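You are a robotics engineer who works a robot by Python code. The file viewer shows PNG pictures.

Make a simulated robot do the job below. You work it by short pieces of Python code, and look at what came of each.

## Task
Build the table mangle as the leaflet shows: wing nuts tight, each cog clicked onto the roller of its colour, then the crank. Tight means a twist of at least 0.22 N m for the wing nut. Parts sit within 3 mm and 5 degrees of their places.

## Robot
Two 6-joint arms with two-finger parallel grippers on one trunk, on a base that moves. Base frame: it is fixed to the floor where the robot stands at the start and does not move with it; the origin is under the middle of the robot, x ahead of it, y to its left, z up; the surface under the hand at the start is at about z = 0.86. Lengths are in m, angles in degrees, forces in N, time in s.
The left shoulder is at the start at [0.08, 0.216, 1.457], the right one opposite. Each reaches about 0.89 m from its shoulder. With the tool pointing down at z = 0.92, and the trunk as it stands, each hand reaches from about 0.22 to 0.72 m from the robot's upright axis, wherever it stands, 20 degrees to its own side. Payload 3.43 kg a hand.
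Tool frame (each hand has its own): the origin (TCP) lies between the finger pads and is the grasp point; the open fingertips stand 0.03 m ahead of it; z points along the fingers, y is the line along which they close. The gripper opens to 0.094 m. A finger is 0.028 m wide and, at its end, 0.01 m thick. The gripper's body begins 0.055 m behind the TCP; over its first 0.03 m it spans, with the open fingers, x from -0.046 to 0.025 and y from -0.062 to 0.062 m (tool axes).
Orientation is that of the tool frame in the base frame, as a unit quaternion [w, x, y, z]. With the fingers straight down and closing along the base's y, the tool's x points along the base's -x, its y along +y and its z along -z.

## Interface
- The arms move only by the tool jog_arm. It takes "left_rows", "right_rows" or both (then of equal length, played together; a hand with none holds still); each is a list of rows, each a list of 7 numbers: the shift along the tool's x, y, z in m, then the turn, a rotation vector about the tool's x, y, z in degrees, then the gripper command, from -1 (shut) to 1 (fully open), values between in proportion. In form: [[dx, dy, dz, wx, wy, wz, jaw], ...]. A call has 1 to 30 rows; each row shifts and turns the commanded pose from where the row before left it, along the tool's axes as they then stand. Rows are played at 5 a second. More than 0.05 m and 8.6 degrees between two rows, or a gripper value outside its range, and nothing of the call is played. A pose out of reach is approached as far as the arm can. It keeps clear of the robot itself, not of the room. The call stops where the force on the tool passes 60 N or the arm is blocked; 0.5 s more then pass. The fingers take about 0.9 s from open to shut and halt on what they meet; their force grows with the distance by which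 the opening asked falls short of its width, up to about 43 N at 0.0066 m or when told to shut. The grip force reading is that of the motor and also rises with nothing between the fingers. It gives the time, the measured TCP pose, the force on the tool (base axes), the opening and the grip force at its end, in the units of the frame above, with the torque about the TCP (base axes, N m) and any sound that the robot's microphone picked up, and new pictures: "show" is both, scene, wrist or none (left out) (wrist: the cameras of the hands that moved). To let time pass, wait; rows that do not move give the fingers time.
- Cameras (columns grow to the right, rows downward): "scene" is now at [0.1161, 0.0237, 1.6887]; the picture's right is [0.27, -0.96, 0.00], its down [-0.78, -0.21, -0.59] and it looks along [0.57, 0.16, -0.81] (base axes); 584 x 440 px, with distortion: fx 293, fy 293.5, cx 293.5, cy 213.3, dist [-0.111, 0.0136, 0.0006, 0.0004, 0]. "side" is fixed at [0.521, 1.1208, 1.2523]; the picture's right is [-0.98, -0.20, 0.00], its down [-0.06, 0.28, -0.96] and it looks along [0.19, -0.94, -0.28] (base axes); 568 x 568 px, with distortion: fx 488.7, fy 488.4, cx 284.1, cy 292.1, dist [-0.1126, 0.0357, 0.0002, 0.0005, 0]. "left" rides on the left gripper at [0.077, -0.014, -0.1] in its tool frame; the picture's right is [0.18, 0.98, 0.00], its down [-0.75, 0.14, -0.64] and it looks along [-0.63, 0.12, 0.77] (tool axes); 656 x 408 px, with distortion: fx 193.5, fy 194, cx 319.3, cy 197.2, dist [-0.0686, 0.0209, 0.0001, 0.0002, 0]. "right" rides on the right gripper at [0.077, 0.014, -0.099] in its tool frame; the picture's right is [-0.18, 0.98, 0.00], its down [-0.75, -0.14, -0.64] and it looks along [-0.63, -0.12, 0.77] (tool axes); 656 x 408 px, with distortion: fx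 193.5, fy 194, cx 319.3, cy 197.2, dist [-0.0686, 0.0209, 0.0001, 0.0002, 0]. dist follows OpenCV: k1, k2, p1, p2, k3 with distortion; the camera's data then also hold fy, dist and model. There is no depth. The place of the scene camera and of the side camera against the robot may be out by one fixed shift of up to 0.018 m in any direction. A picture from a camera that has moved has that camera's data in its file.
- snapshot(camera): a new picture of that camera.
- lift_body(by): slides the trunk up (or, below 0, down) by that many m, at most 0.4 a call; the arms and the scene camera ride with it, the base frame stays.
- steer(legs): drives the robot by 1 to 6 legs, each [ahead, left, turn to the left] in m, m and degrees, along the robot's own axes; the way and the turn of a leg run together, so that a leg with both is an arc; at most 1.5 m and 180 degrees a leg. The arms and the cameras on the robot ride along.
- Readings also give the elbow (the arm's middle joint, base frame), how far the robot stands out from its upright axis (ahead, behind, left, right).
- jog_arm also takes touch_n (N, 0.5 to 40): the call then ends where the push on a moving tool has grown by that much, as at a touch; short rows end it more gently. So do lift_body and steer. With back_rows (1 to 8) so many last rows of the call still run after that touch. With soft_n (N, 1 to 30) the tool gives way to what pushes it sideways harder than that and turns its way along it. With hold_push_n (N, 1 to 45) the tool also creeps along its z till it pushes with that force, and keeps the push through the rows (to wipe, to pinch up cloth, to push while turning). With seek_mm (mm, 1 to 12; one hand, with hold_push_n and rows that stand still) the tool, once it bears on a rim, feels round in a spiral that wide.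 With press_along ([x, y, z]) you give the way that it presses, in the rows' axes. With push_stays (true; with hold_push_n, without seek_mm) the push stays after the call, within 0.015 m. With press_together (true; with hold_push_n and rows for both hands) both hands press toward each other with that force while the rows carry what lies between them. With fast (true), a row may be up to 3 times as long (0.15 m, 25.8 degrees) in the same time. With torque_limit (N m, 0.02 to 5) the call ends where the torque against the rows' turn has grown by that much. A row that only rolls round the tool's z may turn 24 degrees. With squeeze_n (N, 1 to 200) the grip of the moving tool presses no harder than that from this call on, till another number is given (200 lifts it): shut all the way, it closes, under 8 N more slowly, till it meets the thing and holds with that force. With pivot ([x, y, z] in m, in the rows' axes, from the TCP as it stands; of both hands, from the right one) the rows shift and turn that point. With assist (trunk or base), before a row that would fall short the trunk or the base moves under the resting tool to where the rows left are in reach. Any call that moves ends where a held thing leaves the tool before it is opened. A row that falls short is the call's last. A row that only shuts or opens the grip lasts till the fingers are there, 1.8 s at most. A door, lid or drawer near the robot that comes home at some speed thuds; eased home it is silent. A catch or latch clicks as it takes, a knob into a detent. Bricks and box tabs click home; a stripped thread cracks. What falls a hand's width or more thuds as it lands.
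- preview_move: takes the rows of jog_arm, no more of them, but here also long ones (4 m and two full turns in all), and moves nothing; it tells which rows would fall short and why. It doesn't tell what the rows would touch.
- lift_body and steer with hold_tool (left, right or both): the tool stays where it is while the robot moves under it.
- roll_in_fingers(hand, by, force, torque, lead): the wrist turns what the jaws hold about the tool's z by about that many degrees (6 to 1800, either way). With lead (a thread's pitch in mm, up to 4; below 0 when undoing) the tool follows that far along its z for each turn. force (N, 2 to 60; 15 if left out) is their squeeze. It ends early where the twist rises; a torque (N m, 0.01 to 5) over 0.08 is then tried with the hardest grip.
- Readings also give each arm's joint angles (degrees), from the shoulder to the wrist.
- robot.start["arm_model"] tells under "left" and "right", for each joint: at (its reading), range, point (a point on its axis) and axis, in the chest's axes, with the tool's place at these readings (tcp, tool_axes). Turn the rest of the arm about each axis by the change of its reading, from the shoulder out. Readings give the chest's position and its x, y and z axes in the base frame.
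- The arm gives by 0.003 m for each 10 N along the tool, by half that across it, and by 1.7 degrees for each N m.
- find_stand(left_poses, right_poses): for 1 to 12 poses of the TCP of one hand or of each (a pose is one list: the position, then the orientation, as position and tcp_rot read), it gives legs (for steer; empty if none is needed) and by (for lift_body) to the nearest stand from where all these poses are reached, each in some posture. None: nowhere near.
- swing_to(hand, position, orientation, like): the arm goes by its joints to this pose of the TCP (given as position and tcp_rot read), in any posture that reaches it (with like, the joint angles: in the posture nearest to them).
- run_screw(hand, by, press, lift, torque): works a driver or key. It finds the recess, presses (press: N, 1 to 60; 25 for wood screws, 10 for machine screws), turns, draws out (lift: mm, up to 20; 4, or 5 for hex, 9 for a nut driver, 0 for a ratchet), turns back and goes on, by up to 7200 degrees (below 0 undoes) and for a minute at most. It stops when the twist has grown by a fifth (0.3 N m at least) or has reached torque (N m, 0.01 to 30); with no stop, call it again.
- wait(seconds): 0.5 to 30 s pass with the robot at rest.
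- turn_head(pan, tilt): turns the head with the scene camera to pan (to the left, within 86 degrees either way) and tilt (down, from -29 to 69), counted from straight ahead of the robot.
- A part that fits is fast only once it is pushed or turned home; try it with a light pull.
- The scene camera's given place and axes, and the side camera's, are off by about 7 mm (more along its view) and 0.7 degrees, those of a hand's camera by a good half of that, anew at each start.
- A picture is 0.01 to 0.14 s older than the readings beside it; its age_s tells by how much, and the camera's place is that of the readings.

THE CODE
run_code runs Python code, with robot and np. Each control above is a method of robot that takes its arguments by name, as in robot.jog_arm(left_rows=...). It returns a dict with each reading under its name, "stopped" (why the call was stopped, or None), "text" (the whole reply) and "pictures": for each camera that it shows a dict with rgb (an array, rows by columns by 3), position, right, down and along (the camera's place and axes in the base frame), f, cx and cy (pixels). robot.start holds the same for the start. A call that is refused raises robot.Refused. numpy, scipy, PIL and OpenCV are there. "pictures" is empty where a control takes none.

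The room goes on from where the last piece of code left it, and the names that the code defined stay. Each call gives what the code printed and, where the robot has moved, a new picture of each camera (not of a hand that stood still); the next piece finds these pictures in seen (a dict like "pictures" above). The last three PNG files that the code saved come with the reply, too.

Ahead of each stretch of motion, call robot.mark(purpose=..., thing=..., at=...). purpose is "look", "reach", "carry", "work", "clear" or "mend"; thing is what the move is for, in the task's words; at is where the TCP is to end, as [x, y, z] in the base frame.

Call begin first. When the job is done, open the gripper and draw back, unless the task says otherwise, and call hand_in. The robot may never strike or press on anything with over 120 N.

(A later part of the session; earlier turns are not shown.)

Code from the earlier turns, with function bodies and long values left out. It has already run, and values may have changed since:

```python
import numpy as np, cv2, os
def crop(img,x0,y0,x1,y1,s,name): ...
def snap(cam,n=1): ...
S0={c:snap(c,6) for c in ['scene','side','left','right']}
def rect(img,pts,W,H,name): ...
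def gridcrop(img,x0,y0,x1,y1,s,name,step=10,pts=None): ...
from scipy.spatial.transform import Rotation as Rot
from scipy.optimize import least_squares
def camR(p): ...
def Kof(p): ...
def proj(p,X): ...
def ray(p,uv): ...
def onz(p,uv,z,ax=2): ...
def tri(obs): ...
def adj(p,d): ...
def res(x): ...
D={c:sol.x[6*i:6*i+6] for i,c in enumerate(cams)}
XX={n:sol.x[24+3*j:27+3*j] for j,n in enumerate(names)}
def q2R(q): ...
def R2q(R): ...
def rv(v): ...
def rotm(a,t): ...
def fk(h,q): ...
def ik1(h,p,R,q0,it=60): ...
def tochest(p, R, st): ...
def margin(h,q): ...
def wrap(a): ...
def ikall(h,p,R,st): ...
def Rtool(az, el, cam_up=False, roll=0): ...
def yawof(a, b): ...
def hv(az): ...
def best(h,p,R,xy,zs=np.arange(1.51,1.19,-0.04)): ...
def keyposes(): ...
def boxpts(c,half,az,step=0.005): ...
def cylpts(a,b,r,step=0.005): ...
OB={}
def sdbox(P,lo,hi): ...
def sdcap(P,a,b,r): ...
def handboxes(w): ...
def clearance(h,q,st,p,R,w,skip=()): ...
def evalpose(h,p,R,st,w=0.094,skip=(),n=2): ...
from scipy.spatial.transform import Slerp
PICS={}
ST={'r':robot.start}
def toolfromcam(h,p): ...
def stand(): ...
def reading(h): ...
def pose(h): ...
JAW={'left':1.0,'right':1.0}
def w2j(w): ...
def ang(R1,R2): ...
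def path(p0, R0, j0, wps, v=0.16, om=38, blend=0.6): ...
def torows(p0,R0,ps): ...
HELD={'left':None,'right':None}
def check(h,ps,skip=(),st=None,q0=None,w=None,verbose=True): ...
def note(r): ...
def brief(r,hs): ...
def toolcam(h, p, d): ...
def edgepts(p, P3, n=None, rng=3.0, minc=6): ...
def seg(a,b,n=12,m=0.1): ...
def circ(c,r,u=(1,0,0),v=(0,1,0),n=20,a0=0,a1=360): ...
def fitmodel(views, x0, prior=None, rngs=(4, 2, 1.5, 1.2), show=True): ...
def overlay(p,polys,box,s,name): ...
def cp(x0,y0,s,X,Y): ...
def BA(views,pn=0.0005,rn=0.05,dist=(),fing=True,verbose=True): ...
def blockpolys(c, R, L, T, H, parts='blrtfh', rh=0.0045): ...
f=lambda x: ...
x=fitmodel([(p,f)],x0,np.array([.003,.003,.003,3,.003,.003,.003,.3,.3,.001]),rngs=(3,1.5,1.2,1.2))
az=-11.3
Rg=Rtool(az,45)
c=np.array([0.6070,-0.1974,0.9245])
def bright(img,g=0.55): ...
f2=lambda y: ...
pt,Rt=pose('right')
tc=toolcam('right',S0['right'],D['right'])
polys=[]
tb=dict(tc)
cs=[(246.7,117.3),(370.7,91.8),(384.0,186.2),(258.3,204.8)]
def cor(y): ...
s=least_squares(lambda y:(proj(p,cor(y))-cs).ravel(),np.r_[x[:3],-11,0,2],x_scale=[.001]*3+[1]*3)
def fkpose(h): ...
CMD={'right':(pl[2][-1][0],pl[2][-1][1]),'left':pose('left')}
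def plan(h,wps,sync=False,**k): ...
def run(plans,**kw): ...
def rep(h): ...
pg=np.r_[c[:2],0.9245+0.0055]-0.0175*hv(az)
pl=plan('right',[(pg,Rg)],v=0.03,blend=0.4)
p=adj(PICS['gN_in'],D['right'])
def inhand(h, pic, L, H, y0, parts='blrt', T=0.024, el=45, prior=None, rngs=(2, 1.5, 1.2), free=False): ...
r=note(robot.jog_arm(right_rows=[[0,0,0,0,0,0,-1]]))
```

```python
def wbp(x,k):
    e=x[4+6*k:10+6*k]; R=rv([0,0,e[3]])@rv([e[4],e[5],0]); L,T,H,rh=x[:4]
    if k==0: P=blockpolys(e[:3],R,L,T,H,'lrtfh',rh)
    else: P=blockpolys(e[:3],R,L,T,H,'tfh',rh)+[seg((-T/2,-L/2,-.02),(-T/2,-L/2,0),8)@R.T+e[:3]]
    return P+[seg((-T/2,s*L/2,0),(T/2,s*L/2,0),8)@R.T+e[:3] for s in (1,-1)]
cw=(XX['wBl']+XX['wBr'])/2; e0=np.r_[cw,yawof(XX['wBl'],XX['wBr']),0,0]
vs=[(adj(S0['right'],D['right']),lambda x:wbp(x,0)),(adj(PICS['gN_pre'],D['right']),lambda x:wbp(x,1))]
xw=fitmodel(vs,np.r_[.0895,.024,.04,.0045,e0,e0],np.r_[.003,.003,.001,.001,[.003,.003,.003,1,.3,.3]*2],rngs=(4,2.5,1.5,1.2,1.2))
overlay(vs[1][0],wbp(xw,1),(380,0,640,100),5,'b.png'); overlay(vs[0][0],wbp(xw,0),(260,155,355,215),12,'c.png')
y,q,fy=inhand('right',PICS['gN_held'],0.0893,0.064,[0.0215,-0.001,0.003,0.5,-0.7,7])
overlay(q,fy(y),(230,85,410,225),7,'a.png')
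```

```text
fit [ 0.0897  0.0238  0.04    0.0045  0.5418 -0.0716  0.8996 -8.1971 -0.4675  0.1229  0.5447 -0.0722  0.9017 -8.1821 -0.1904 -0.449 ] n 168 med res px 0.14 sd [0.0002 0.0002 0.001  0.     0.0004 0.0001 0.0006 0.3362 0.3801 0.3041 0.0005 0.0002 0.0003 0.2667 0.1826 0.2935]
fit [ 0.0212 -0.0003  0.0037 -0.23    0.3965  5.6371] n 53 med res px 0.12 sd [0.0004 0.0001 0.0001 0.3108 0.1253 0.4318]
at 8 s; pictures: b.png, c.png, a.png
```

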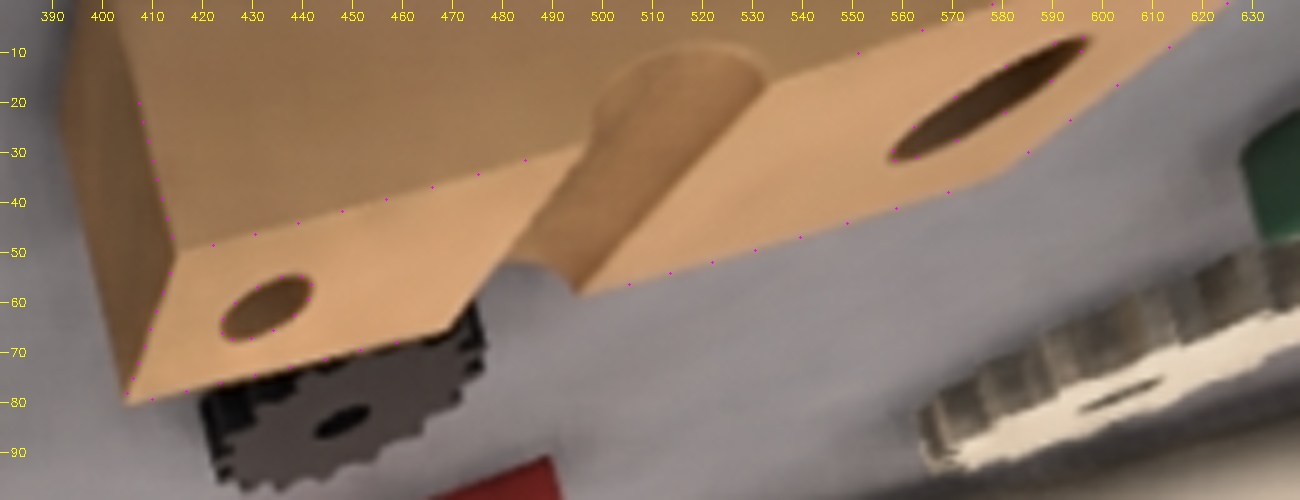

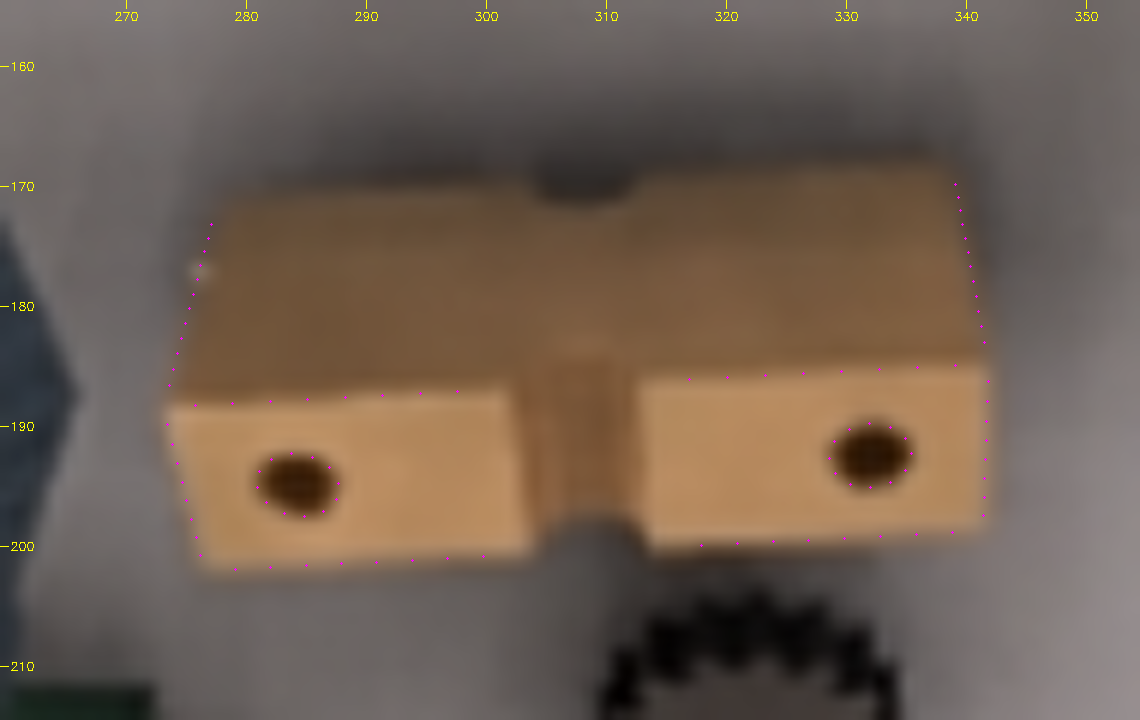

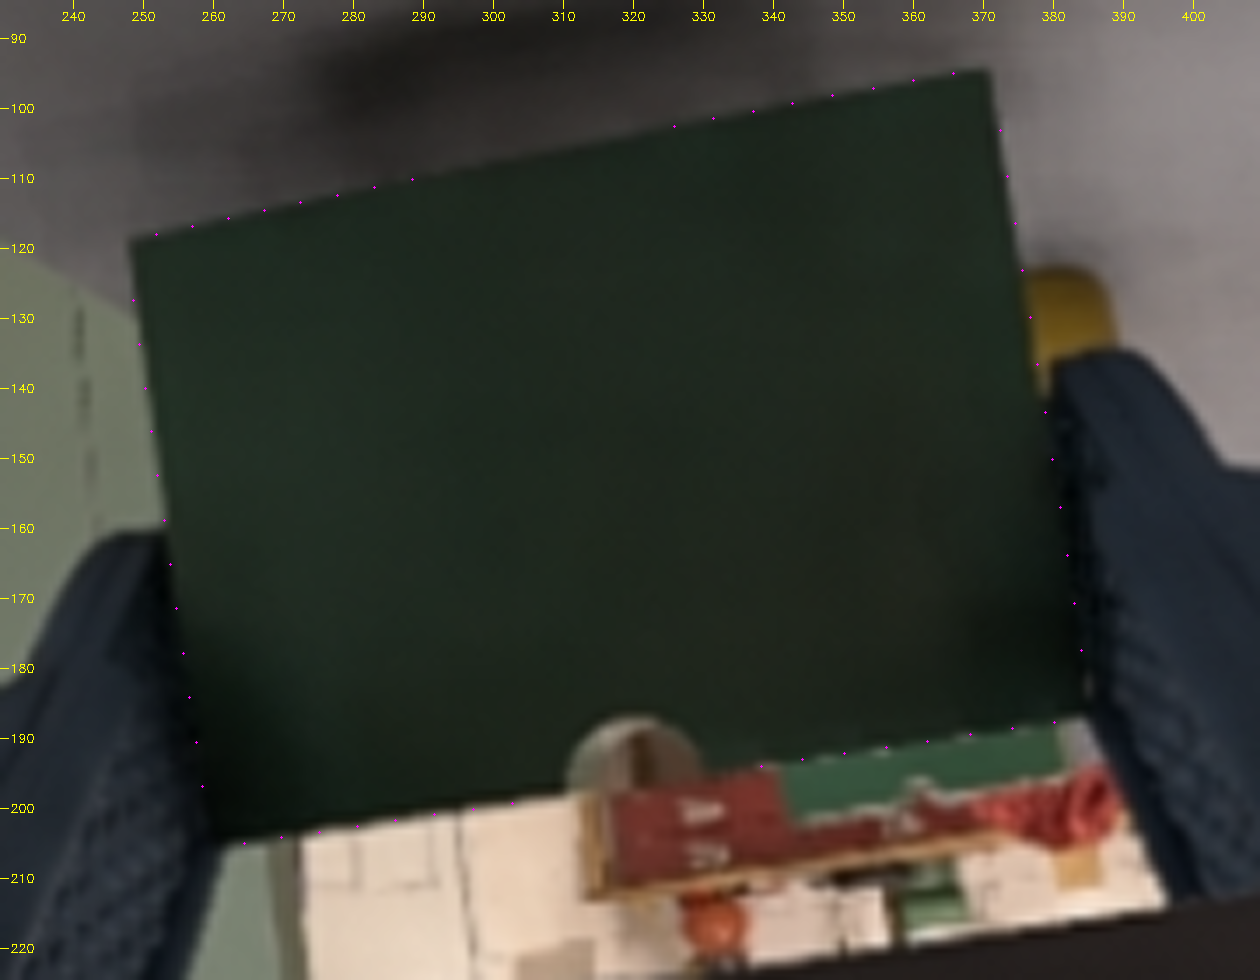

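```python
LB=0.0897
def inhand2(h,pic,H,y0,parts='blrt',el=45,rngs=(2,1.5,1.2),sH=0.001):
    tc=toolcam(h,pic,D[h]); A=Rtool(0,el); q=dict(tc); q['position']=A@tc['position']; q['right'],q['down'],q['along']=(A@camR(tc)).T
    f=lambda y: blockpolys(y[:3],rv([0,0,y[3]])@rv([y[4],y[5],0]),LB,0.024,y[6],parts=parts)
    y=fitmodel([(q,f)],np.r_[y0[:6],H],np.array([.003,.003,.003,2,2,5,sH]),rngs=rngs)
    return y,q,f
y,q,fy=inhand2('right',PICS['gN_held'],0.0645,y)
def grip_of(y,el=45):  # block frame (top middle) in the tool frame
    A=Rtool(0,el); return A.T@y[:3], A.T@rv([0,0,y[3]])@rv([y[4],y[5],0])
def hand_for(G,c,Rb):
    R=Rb@G[1].T; return np.array(c)-R@G[0],R
G=grip_of(y); HG=y[6]
HELD['right']=boxpts([0,0,-HG/2],[.012,.045,HG/2],0)@G[1].T+G[0]; OB.pop('gN')
print({k:XX[k] for k in ['tNR','tFR','tNL','tFL','bNR','bFR','bNL','bFL']})
RR_=(XX['tNR']+XX['tFR'])/2; RL_=(XX['tNL']+XX['tFL'])/2; MAZ=yawof(RL_,RR_); print(RR_,RL_,MAZ)
ZTIP=1.065
p3,R3=hand_for(G,[RR_[0],RR_[1],ZTIP+0.012+HG],rv([0,0,90+MAZ]))
p0,R0=CMD['right']
def mixR(Ra,Rb,t): return Slerp([0,1],Rot.from_matrix([Ra,Rb]))(t).as_matrix()
pl=plan('right',[(p0+[0,0,0.04],mixR(R0,R3,.03)),([0.595,-0.06,p3[2]+0.003],mixR(R0,R3,.72)),(p3,R3)]); check('right',pl[2],w=0.094); print(p3)
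print(robot.preview_move(right_rows=torows(*pl))['text'])
```

```text
fit [ 0.0215 -0.0003  0.004  -0.403   0.3321  4.6753  0.0647] n 53 med res px 0.07 sd [0.0004 0.0001 0.0002 0.3034 0.1205 0.5652 0.0002]
{'tNR': array([0.567 , 0.0941, 1.0645]), 'tFR': array([0.6316, 0.0921, 1.0646]), 'tNL': array([0.575 , 0.3754, 1.06  ]), 'tFL': array([0.639 , 0.3718, 1.0644]), 'bNR': array([0.5681, 0.0942, 0.8793]), 'bFR': array([0.6316, 0.0929, 0.8803]), 'bNL': array([0.5748, 0.3769, 0.8798]), 'bFL': array([0.6386, 0.3741, 0.8774])}
[0.5993 0.0931 1.0646] [0.607  0.3736 1.0622] -1.5678679393095933
right rows 18 ikerr 0.0000 margin 20 maxdq 9 q [-14, 32, 0, 82, 47, -95, -62] [(14, 'held', 'rodFR', 17), (14, 'held', 'rodNR', 17), (44, 'f-', 'table', 0), (48, 'held', 'tray', 0), (49, 'f+b', 'wB', 0)]
[0.5986 0.072  1.136 ]
every row is in reach
at 8 s; pictures: scene, side
```

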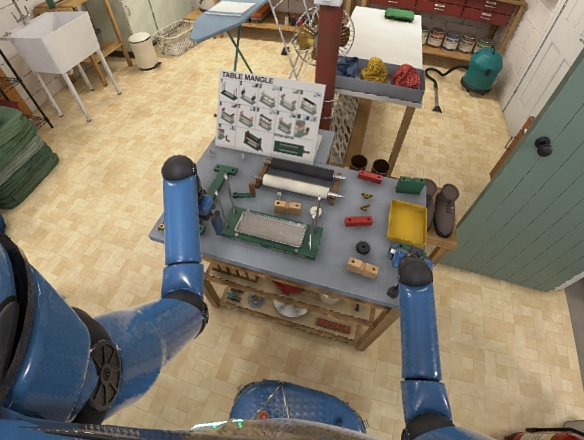

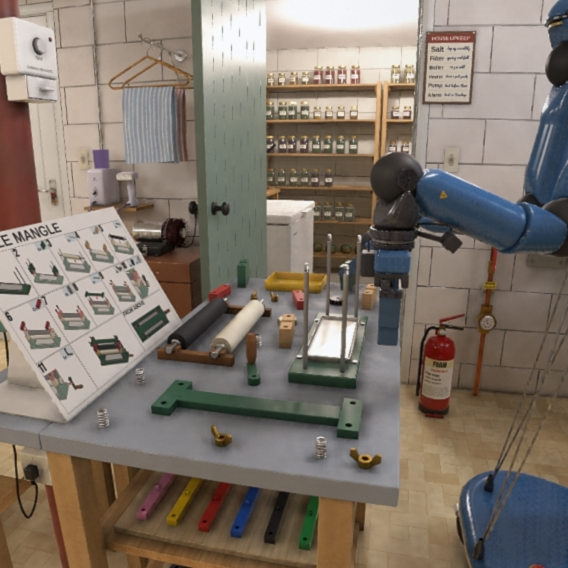

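```python
robot.mark(purpose='carry',thing='green bearing block',at=p3.tolist())
r=run({'right':pl})
PICS['gN_over']=snap('right',4); PICS['sc2']=snap('scene',4); PICS['sd2']=snap('side',4)
gridcrop(bright(PICS['gN_over']['rgb'],.7),200,0,430,220,5,'a.png')
gridcrop(PICS['sc2']['rgb'],285,160,365,265,10,'b.png')
gridcrop(PICS['sd2']['rgb'],300,170,390,280,10,'c.png')
```

```text
right p [0.5988, 0.0721, 1.1362] F [-0.5, -0.1, -3.9] T [-0.06, -0.01, -0.01] w 0.0938 gf 41.6 q [-14.3, 32.6, 0.0, 82.2, 47.3, -94.8, -61.7]
t 11.9 stopped None chest [0.0008, 0.0004, 1.4564] {"right joints allow a turn about the tool's z of": [230.0, -110.0]}
   right cam [0.5981 0.0712 1.1368] err mm [-0.5 -0.8  0.8] rot [ 0.    0.09 -0.03]
   right read [0.5988 0.0721 1.1362] err mm [0.2 0.1 0.2] rot [-0.02  0.04 -0.04]
   right fk [0.5982 0.0717 1.1376] err mm [-0.4 -0.3  1.7] rot [-0.12  0.03 -0.02]
at 12 s; pictures: scene, right, side, a.png, b.png, c.png
```

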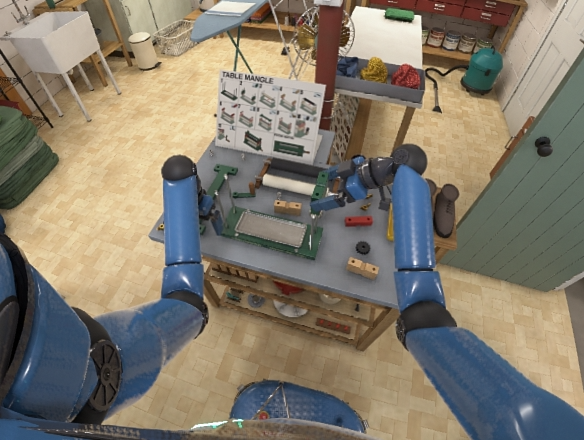

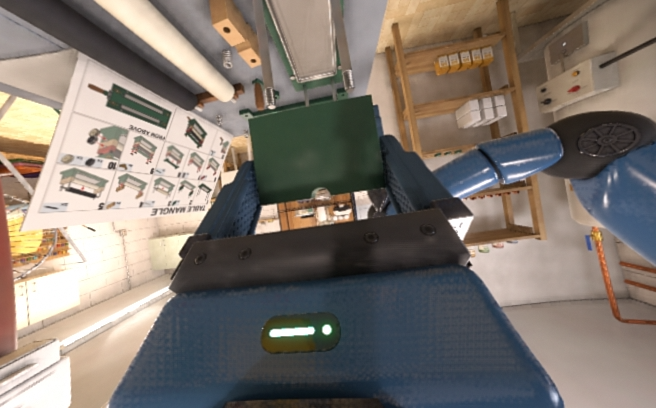

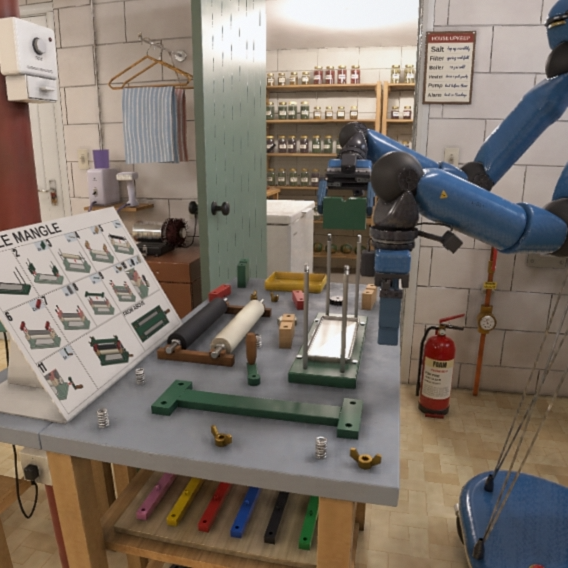

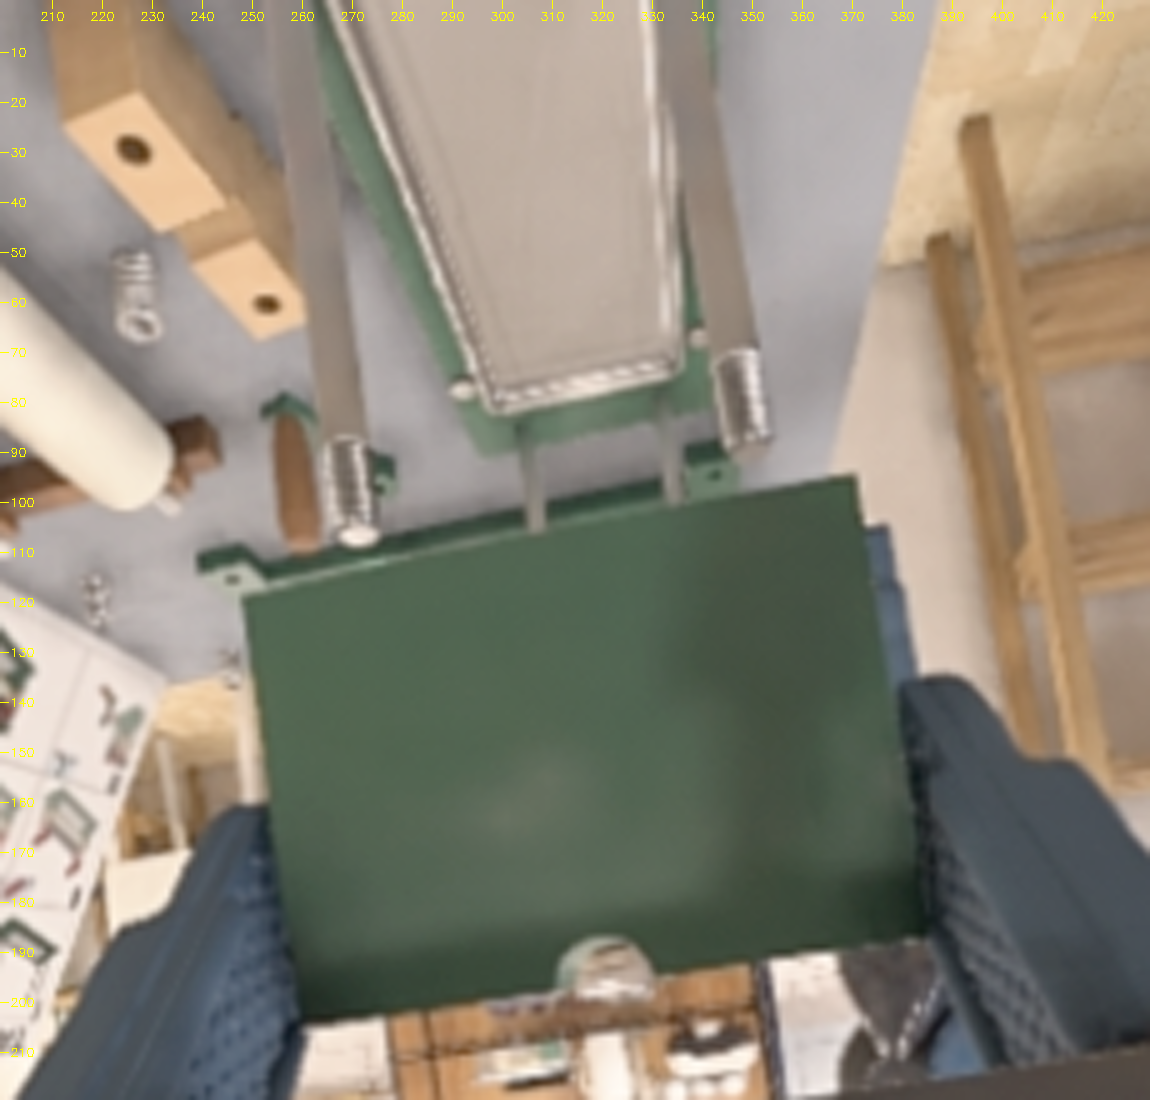

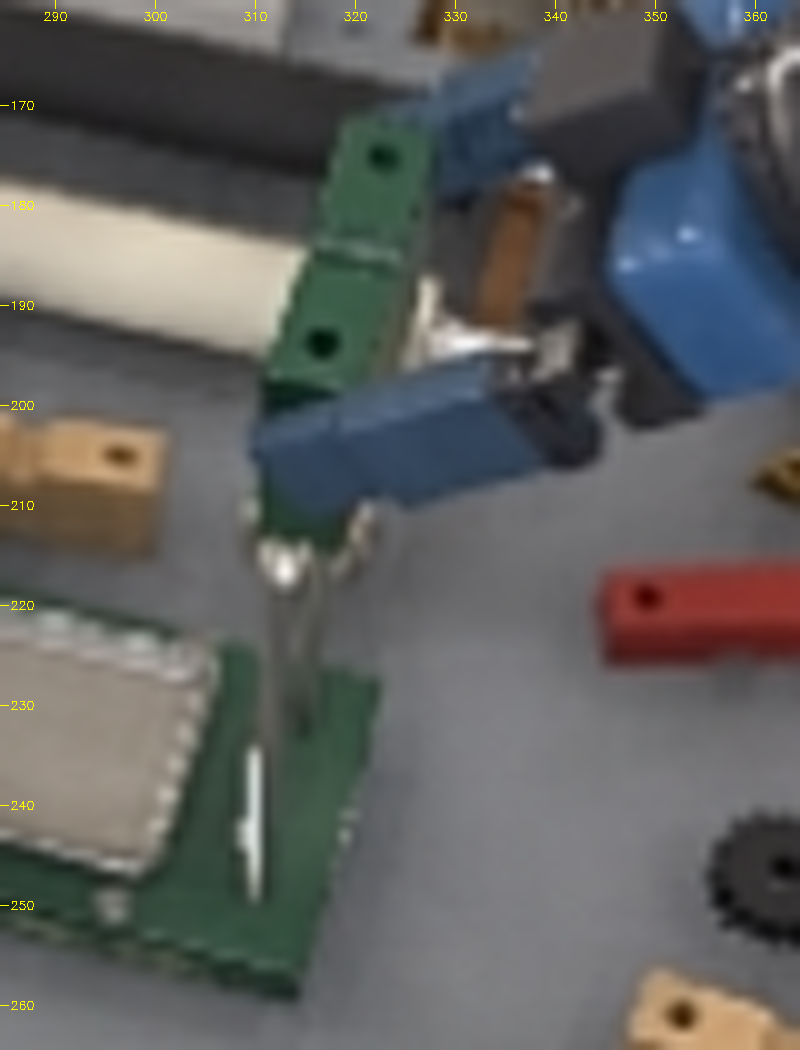

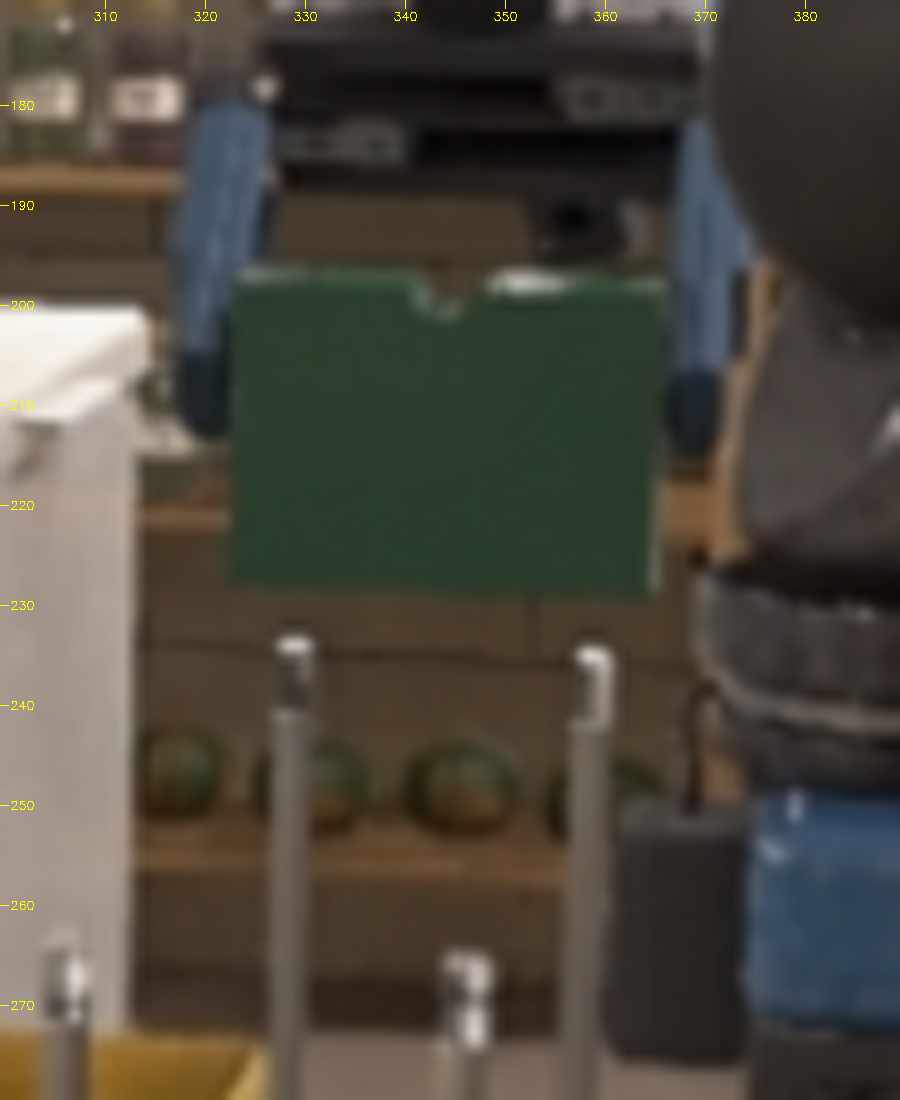

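```python
def silh(p,a,b,r,n=10):
    a,b=np.array(a,float),np.array(b,float); d=(b-a)/np.linalg.norm(b-a); v=a-p['position']; v-=d*(v@d); L=np.linalg.norm(v); v/=L; u=np.cross(d,v)
    s=r/L; c=np.sqrt(1-s*s)
    return [seg(a+r*(k*c*u-s*v),b+r*(k*c*u-s*v),n,0) for k in (1,-1)]
RODS={'NR':(-.032,-.14),'FR':(.032,-.14),'NL':(-.032,.14),'FL':(.032,.14)}
def Mframe(m): return np.array(m[:3]),rv([0,0,m[3]])@rv([m[4],m[5],0])
def rodpolys(p,m,spec,r=0.004):
    c,R=Mframe(m); P=[]
    for k,(z0,z1) in spec.items():
        P+=silh(p,c+R@np.r_[RODS[k],z0],c+R@np.r_[RODS[k],z1],r,14)
    return P
def tippolys(p,m,ks,r=0.0037):
    c,R=Mframe(m); P=[]
    for k in ks:
        o=c+R@np.r_[RODS[k],0]; v=R.T@(o-p['position']); a=np.degrees(np.arctan2(v[1],v[0]))
        P.append(circ(o,r,R[:,0],R[:,1],7,a-45,a+45))
    return P
p=adj(PICS['gN_over'],D['right'])
m0=np.r_[(RR_+RL_)[:2]/2,1.0645,MAZ,0,0]
fm=lambda m: rodpolys(p,m,{'NR':(-.12,-.019),'FR':(-.12,-.019),'NL':(-.18,-.145),'FL':(-.175,-.145)},m[6])+tippolys(p,m,['NR','FR'])
m=fitmodel([(p,fm)],np.r_[m0,.004],np.array([.003,.003,.003,1,.4,.4,.0005]),rngs=(3,2,1.5,1.2))
fb=lambda b: blockpolys(b[:3],rv([0,0,b[3]])@rv([b[4],b[5],0]),LB,.024,b[6],'blrt')
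b=fitmodel([(p,fb)],np.r_[RR_[:2],ZTIP+.012+HG,90+MAZ,0,0,HG],np.array([.003,.003,.003,2,2,3,.001]),rngs=(2,1.5,1.2))
overlay(p,fm(m)+fb(b),(230,0,400,215),6,'a.png')
def rel(m,b,side,H):
    c,R=Mframe(m); Rb=rv([0,0,b[3]])@rv([b[4],b[5],0]); o=c+R@[0,0.14*side,0]
    d=R.T@(b[:3]+Rb@[0,0,-H]-o); e=np.degrees(Rot.from_matrix(R.T@Rb@rv([0,0,-90])).as_rotvec())
    print('block bottom - rod tips (mangle frame) mm',(d*1000).round(2),'rot',e.round(2)); return d,e
rel(m,b,-1,b[6])
# cross-check in the head camera
ps=adj(PICS['sc2'],D['scene']); Rb=rv([0,0,b[3]])@rv([b[4],b[5],0])
overlay(ps,[np.array([b[:3]+Rb@[0,s*.032,0] for s in (1,-1)]+[b[:3]+Rb@[t*.012,.045,-b[6]] for t in (1,-1)]+[b[:3]+Rb@[t*.012,s*.045,0] for t in (1,-1) for s in (1,-1)])]+rodpolys(ps,m,{'NR':(-.18,0)}),(295,165,340,255),12,'b.png')
```

```text
fit [ 0.6008  0.2361  1.0648 -1.3575  0.4775  0.0212  0.004 ] n 110 med res px 0.22 sd [0.0002 0.0004 0.0011 0.0462 0.3796 0.0918 0.    ]
fit [ 0.5987  0.093   1.1423 85.7669  0.0482  0.2592  0.0656] n 55 med res px 0.18 sd [0.0001 0.0005 0.0002 0.3668 0.113  0.6578 0.0002]
block bottom - rod tips (mangle frame) mm [ 1.23 -3.36 13.05] rot [-0.73  0.02 -2.88]
at 12 s; pictures: a.png, b.png
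```

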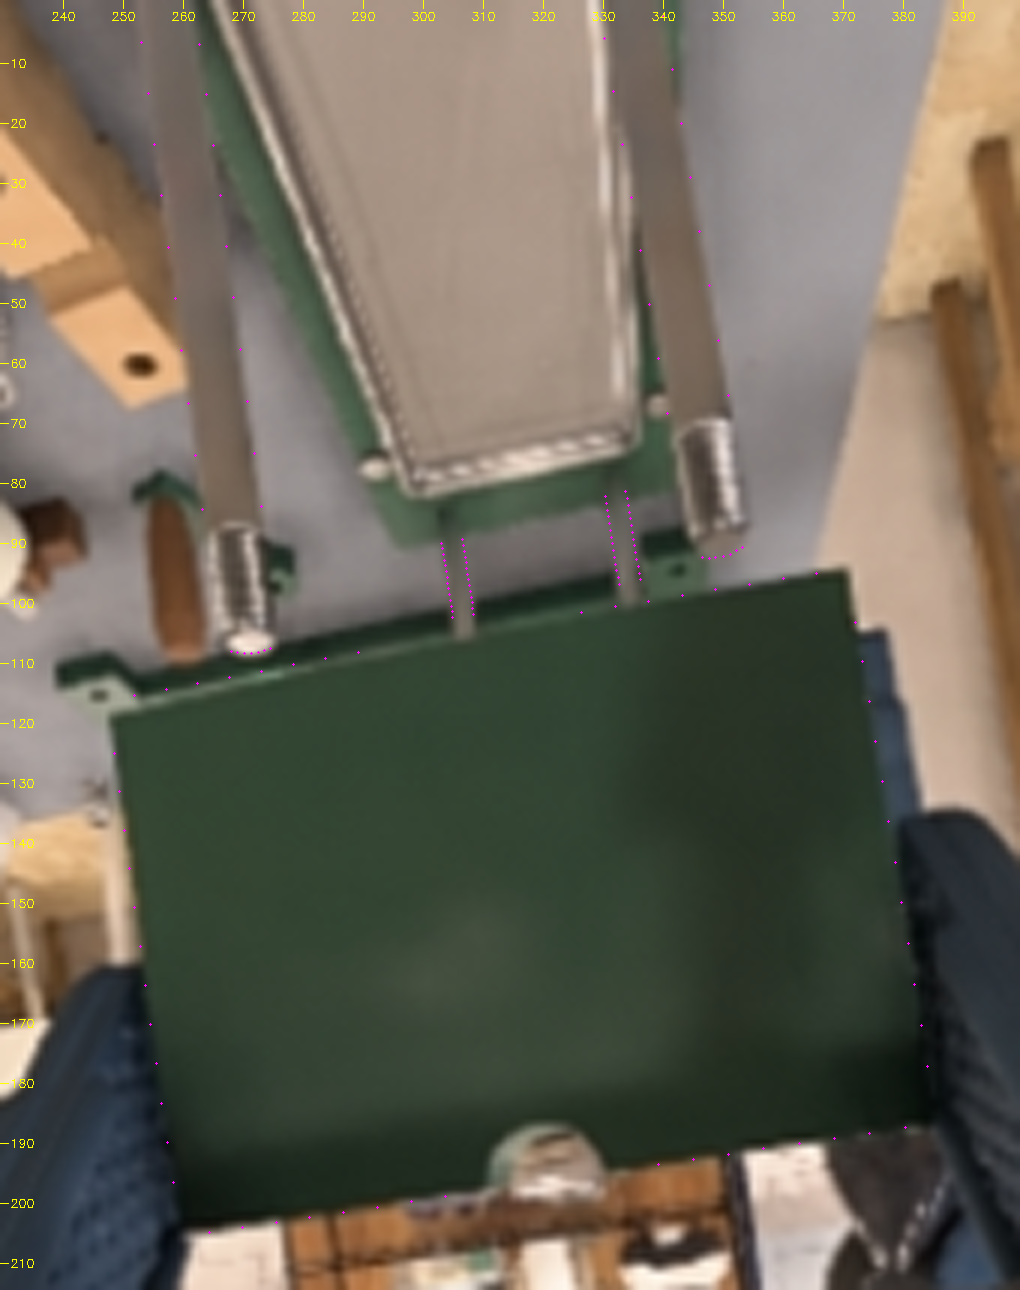

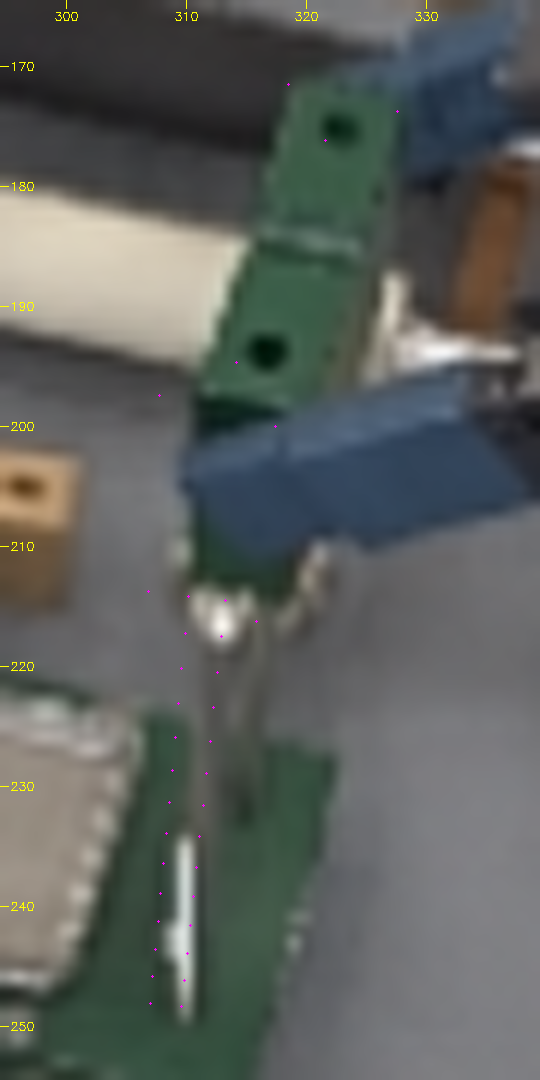

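```python
def levelcam(h,pic,el=45):
    tc=toolcam(h,pic,D[h]); A=Rtool(0,el); q=dict(tc); q['position']=A@tc['position']; q['right'],q['down'],q['along']=(A@camR(tc)).T; return q
def bp(y,sel):
    L,T,H=LB,.024,y[6]; R=rv([0,0,y[3]])@rv([y[4],y[5],0])
    S={'b-':seg((-T/2,-L/2,-H),(-T/2,0,-H),12),'b+':seg((-T/2,0,-H),(-T/2,L/2,-H),12),'l':seg((-T/2,L/2,-H),(-T/2,L/2,-.03),12),'r':seg((-T/2,-L/2,-H),(-T/2,-L/2,-.03),12),
       'l2':seg((-T/2,L/2,-.03),(-T/2,L/2,0),10),'r2':seg((-T/2,-L/2,-.03),(-T/2,-L/2,0),10),'t-':seg((-T/2,-L/2,0),(-T/2,-.009,0),10),'t+':seg((-T/2,.009,0),(-T/2,L/2,0),10)}
    return [S[k]@R.T+y[:3] for k in sel]
q1,q2=levelcam('right',PICS['gN_held']),levelcam('right',PICS['gN_over'])
for vs in ([(q1,lambda y:bp(y,['b-','b+','l','r','t-','t+']))],[(q2,lambda y:bp(y,['b+','l','r','l2','r2','t-','t+']))],[(q1,lambda y:bp(y,['b-','b+','l','r','t-','t+'])),(q2,lambda y:bp(y,['b+','l','r','l2','r2','t-','t+']))]):
    y2=fitmodel(vs,y,np.array([.003,.003,.003,2,2,5,.001]),rngs=(1.5,1.2,1.0))
G=grip_of(y2); pt,Rt=toolfromcam('right',PICS['gN_over'])
def blockworld(G,pt,Rt):
    Rb=Rt@G[1]; e=Rot.from_matrix(Rb).as_euler('ZYX',degrees=True); return np.r_[pt+Rt@G[0],e[0],e[2],e[1]]
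b=blockworld(G,pt,Rt); print(b); rel(m,b,-1,y2[6])
ps=adj(PICS['sc2'],D['scene'])
h1,h2=onz(ps,cp(285,160,10,383,156),1.142),onz(ps,cp(285,160,10,322,343),1.142); print(h1,h2,yawof(h2,h1))
ms=fitmodel([(adj(S0['scene'],D['scene']),lambda m:rodpolys(ps,m,{'NR':(-.09,-.02),'FR':(-.07,-.02),'FL':(-.17,-.02),'NL':(-.1,-.02)}))],m0,np.array([.002,.003,.001,1,.2,.2]),rngs=(1.5,1.2,1))
c_,R_=Mframe(ms); print([c_+R_@np.r_[RODS[k],0] for k in ('NR','FR')])
```

```text
fit [ 0.0222 -0.0003  0.0038 -0.5239  0.2654  5.2798  0.0647] n 68 med res px 0.08 sd [0.0008 0.0001 0.0003 0.3046 0.1261 0.9709 0.0002]
fit [ 0.0224 -0.      0.0037 -6.6982 -0.2778  4.986   0.0668] n 74 med res px 0.19 sd [0.0003 0.0001 0.0001 1.0209 0.1371 0.4031 0.0003]
fit [ 0.0218 -0.0003  0.0038 -0.3643  0.3212  4.9701  0.0646] n 142 med res px 0.12 sd [0.0003 0.0001 0.0001 0.2358 0.0835 0.3479 0.0001]
[ 0.5988  0.0925  1.1424 88.4356  0.0768  0.2938]
block bottom - rod tips (mangle frame) mm [ 1.31 -3.84 14.13] rot [-0.77  0.06 -0.21]
[0.6354 0.0886 1.142 ] [0.5714 0.0903 1.142 ] 88.51645658506999
fit [ 0.6031  0.2323  1.0645 -1.0859  0.4232  0.075 ] n 110 med res px 0.24 sd [0.0008 0.0003 0.001  0.2    0.2626 0.2134]
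[array([0.5684, 0.0929, 1.0635]), array([0.6324, 0.0917, 1.0634])]
at 12 s; pictures: none, as the robot has not moved
```

```python
p=adj(PICS['gN_over'],D['right'])
fm=lambda m: rodpolys(p,m,{'NR':(-.12,-.019),'FR':(-.12,-.019),'NL':(-.18,-.145),'FL':(-.175,-.145)},m[6])
m2=fitmodel([(p,fm)],m,np.array([.003,.003,.0003,1,.4,.4,.0005]),rngs=(1.5,1.2,1.0))
rel(m2,b,-1,y2[6])
overlay(p,fm(m2)+tippolys(p,m2,['NR','FR'])+fb(np.r_[b,y2[6]]),(240,0,380,130),10,'a.png')
sd2=adj(PICS['sd2'],D['side'])
m3=fitmodel([(sd2,lambda m:rodpolys(sd2,m,{'NR':(-.07,-.02),'FR':(-.07,-.02)}))],m0,np.array([.003,.0001,.0001,.01,.01,.3]),rngs=(1.5,1.2,1))
fbs=lambda b:[seg((.012,s*.045,-.064),(.012,s*.045,-.035),10)@rv([0,0,b[3]]).T+b[:3] for s in (1,-1)]
b3=fitmodel([(sd2,fbs)],np.r_[0.6,0.0895,1.142,88.5],np.array([.003,.0001,.0001,.01]),rngs=(1.5,1.2,1))
rel(m3,np.r_[b3,0,0],-1,.064)
overlay(sd2,rodpolys(sd2,m3,{'NR':(-.07,-.02),'FR':(-.07,-.02)})+fbs(b3),(310,190,380,275),12,'b.png')
```

```text
fit [ 0.6012  0.2359  1.0648 -1.4629  0.699   0.1936  0.004 ] n 98 med res px 0.24 sd [0.0002 0.0004 0.0003 0.0591 0.3607 0.1345 0.    ]
block bottom - rod tips (mangle frame) mm [ 1.16 -3.52 14.68] rot [-0.99 -0.12 -0.1 ]
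fit [ 0.6043  0.2333  1.0645 -1.5677  0.      0.2372] n 56 med res px 0.09 sd [0.0002 0.0001 0.0001 0.01   0.01   0.2807]
fit [ 0.6013  0.0895  1.142  88.4998] n 20 med res px 0.24 sd [0.0002 0.0001 0.0001 0.01  ]
block bottom - rod tips (mangle frame) mm [ 0.9  -3.89 13.5 ] rot [-0.   -0.24  0.07]
at 12 s; pictures: a.png, b.png
```

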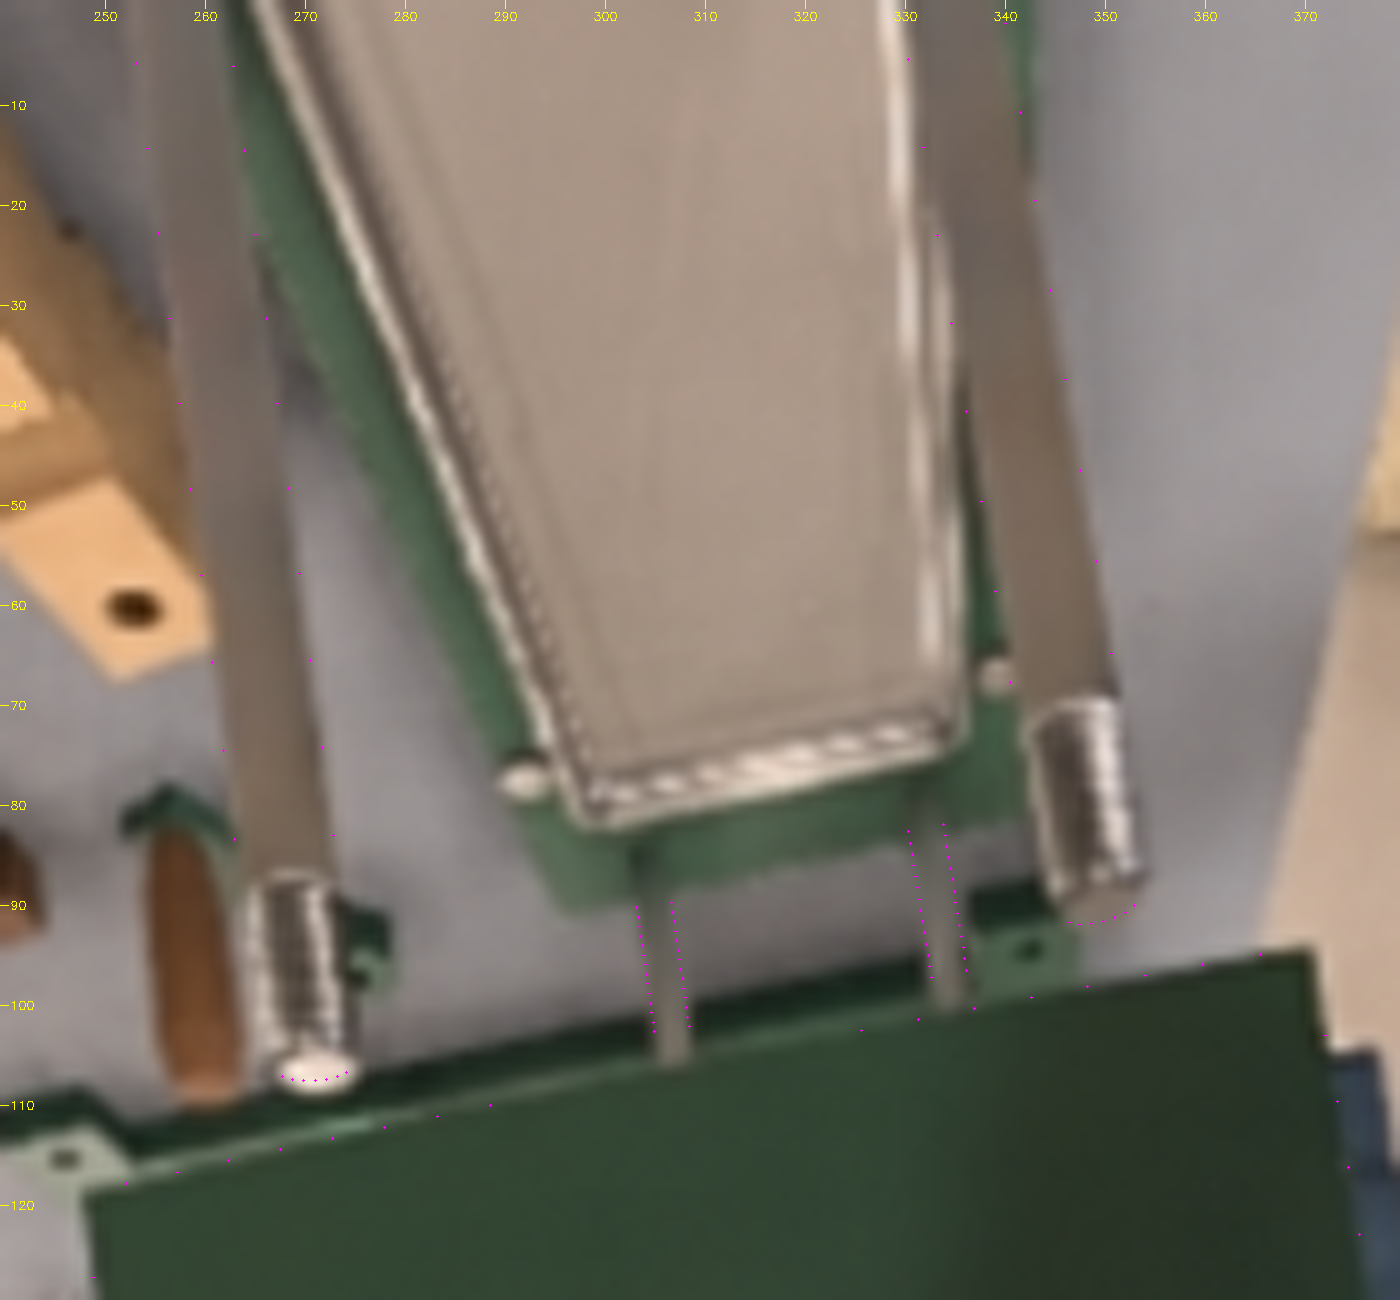

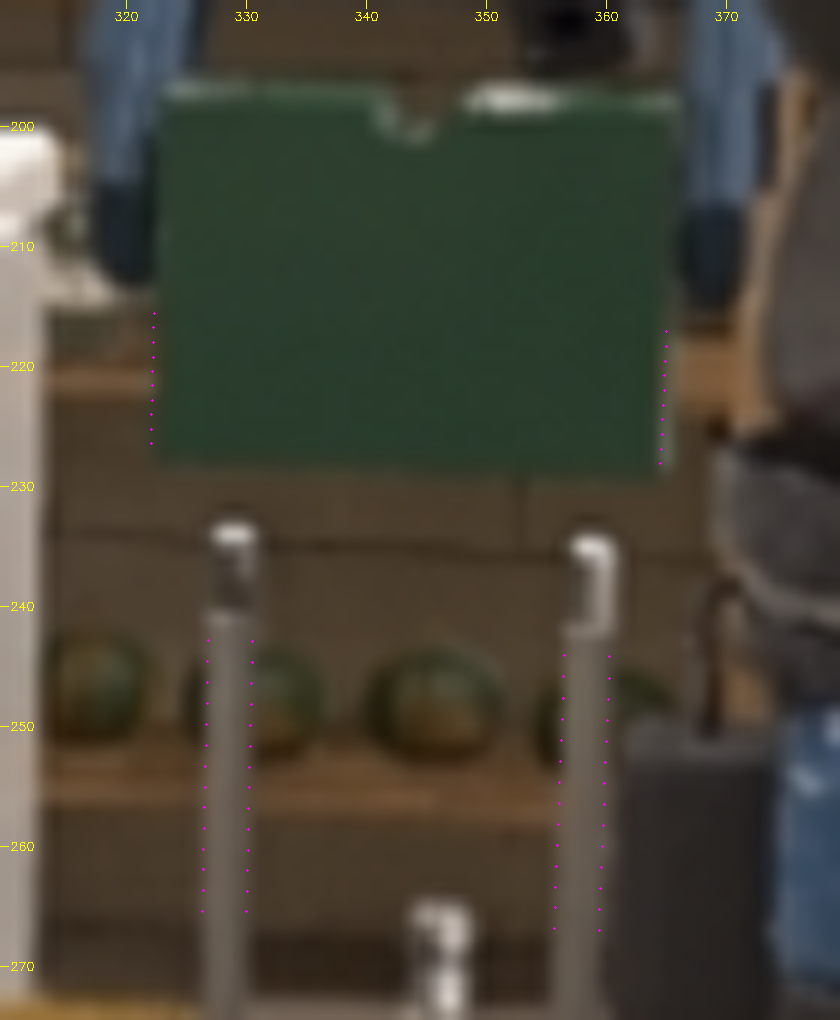

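```python
def line(h,steps,R=None,jaw=None,sync=False):
    # steps: world shifts per row; the turn to R is spread over the first three rows
    p0,R0=sync if isinstance(sync,tuple) else (pose(h) if sync else CMD[h]); p=p0.copy(); ps=[]
    for i,s in enumerate(steps):
        p=p+s; ps.append((p,R0 if R is None else mixR(R0,R,min(1,(i+1)/3)),JAW[h] if jaw is None else jaw))
    return p0,R0,ps
dz=lambda a:np.array([0,0,a])
p0,R0=CMD['right']; piv=p0+R0@(G[0]+G[1]@[0,0,-0.0646]); Rc=rv([0.4,0,0.1])
d=np.array([-0.001,0.0035,-0.009])+(piv+Rc@(p0-piv)-p0)
pl=line('right',[d*.3,d*.4,d*.3]+[dz(-.002)]*6+[dz(-.004)]*3,R=Rc@R0)
robot.mark(purpose='carry',thing='green bearing block',at=pl[2][-1][0].tolist())
r=run({'right':pl},touch_n=5)
print(r['text'][:300])
```

```text
right p [0.597, 0.0733, 1.1225] F [0.8, -1.0, -2.7] T [-0.02, -0.05, 0.01] w 0.0938 gf 41.7 q [-14.4, 31.5, 0.0, 81.2, 47.7, -92.9, -63.4]
t 13.9 stopped stopped in row 8 (right hand): the force on the tool changed by as much as was asked; the commanded pose now lies on the row's line, as far along as the tool got chest [0.0008, 0.0004, 1.4564] {"right joints allow a turn about the tool's z of": [230.0, -110.0], 'stopped in row 8 (right hand)': "the force on the tool changed by as much as was asked; the commanded pose now lies on the row's line, as far along as the tool got"}
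   right cam [0.5964 0.0737 1.1232] err mm [-1.2 -1.4 20.4] rot [ 0.14 -0.13 -0.01]
   right read [0.597  0.0733 1.1225] err mm [-0.6 -1.8 19.7] rot [ 0.12 -0.22  0.01]
   right fk [0.5964 0.0735 1.124 ] err mm [-1.2 -1.6 21.1] rot [ 0.15 -0.25 -0.06]
time: 13.9
left_position: [0.5009, 0.4038, 0.9995]
left_tcp_rot: [-0.001, 0.0, 1.0, 0.0]
left_contact_force: [0.0, 0.7, -0.2]
left_torque: [0.02, 0.01, -0.03]
left_grip_width: 0.0942
left_finger_force: 0.1
left_joint angles: [24.0, 18.8, 0.0, 92.3, 0.0, -111.1, -24.0]
left_elbow: [0.2187, 0.2767, 1.
at 14 s; pictures: scene, right, side
```

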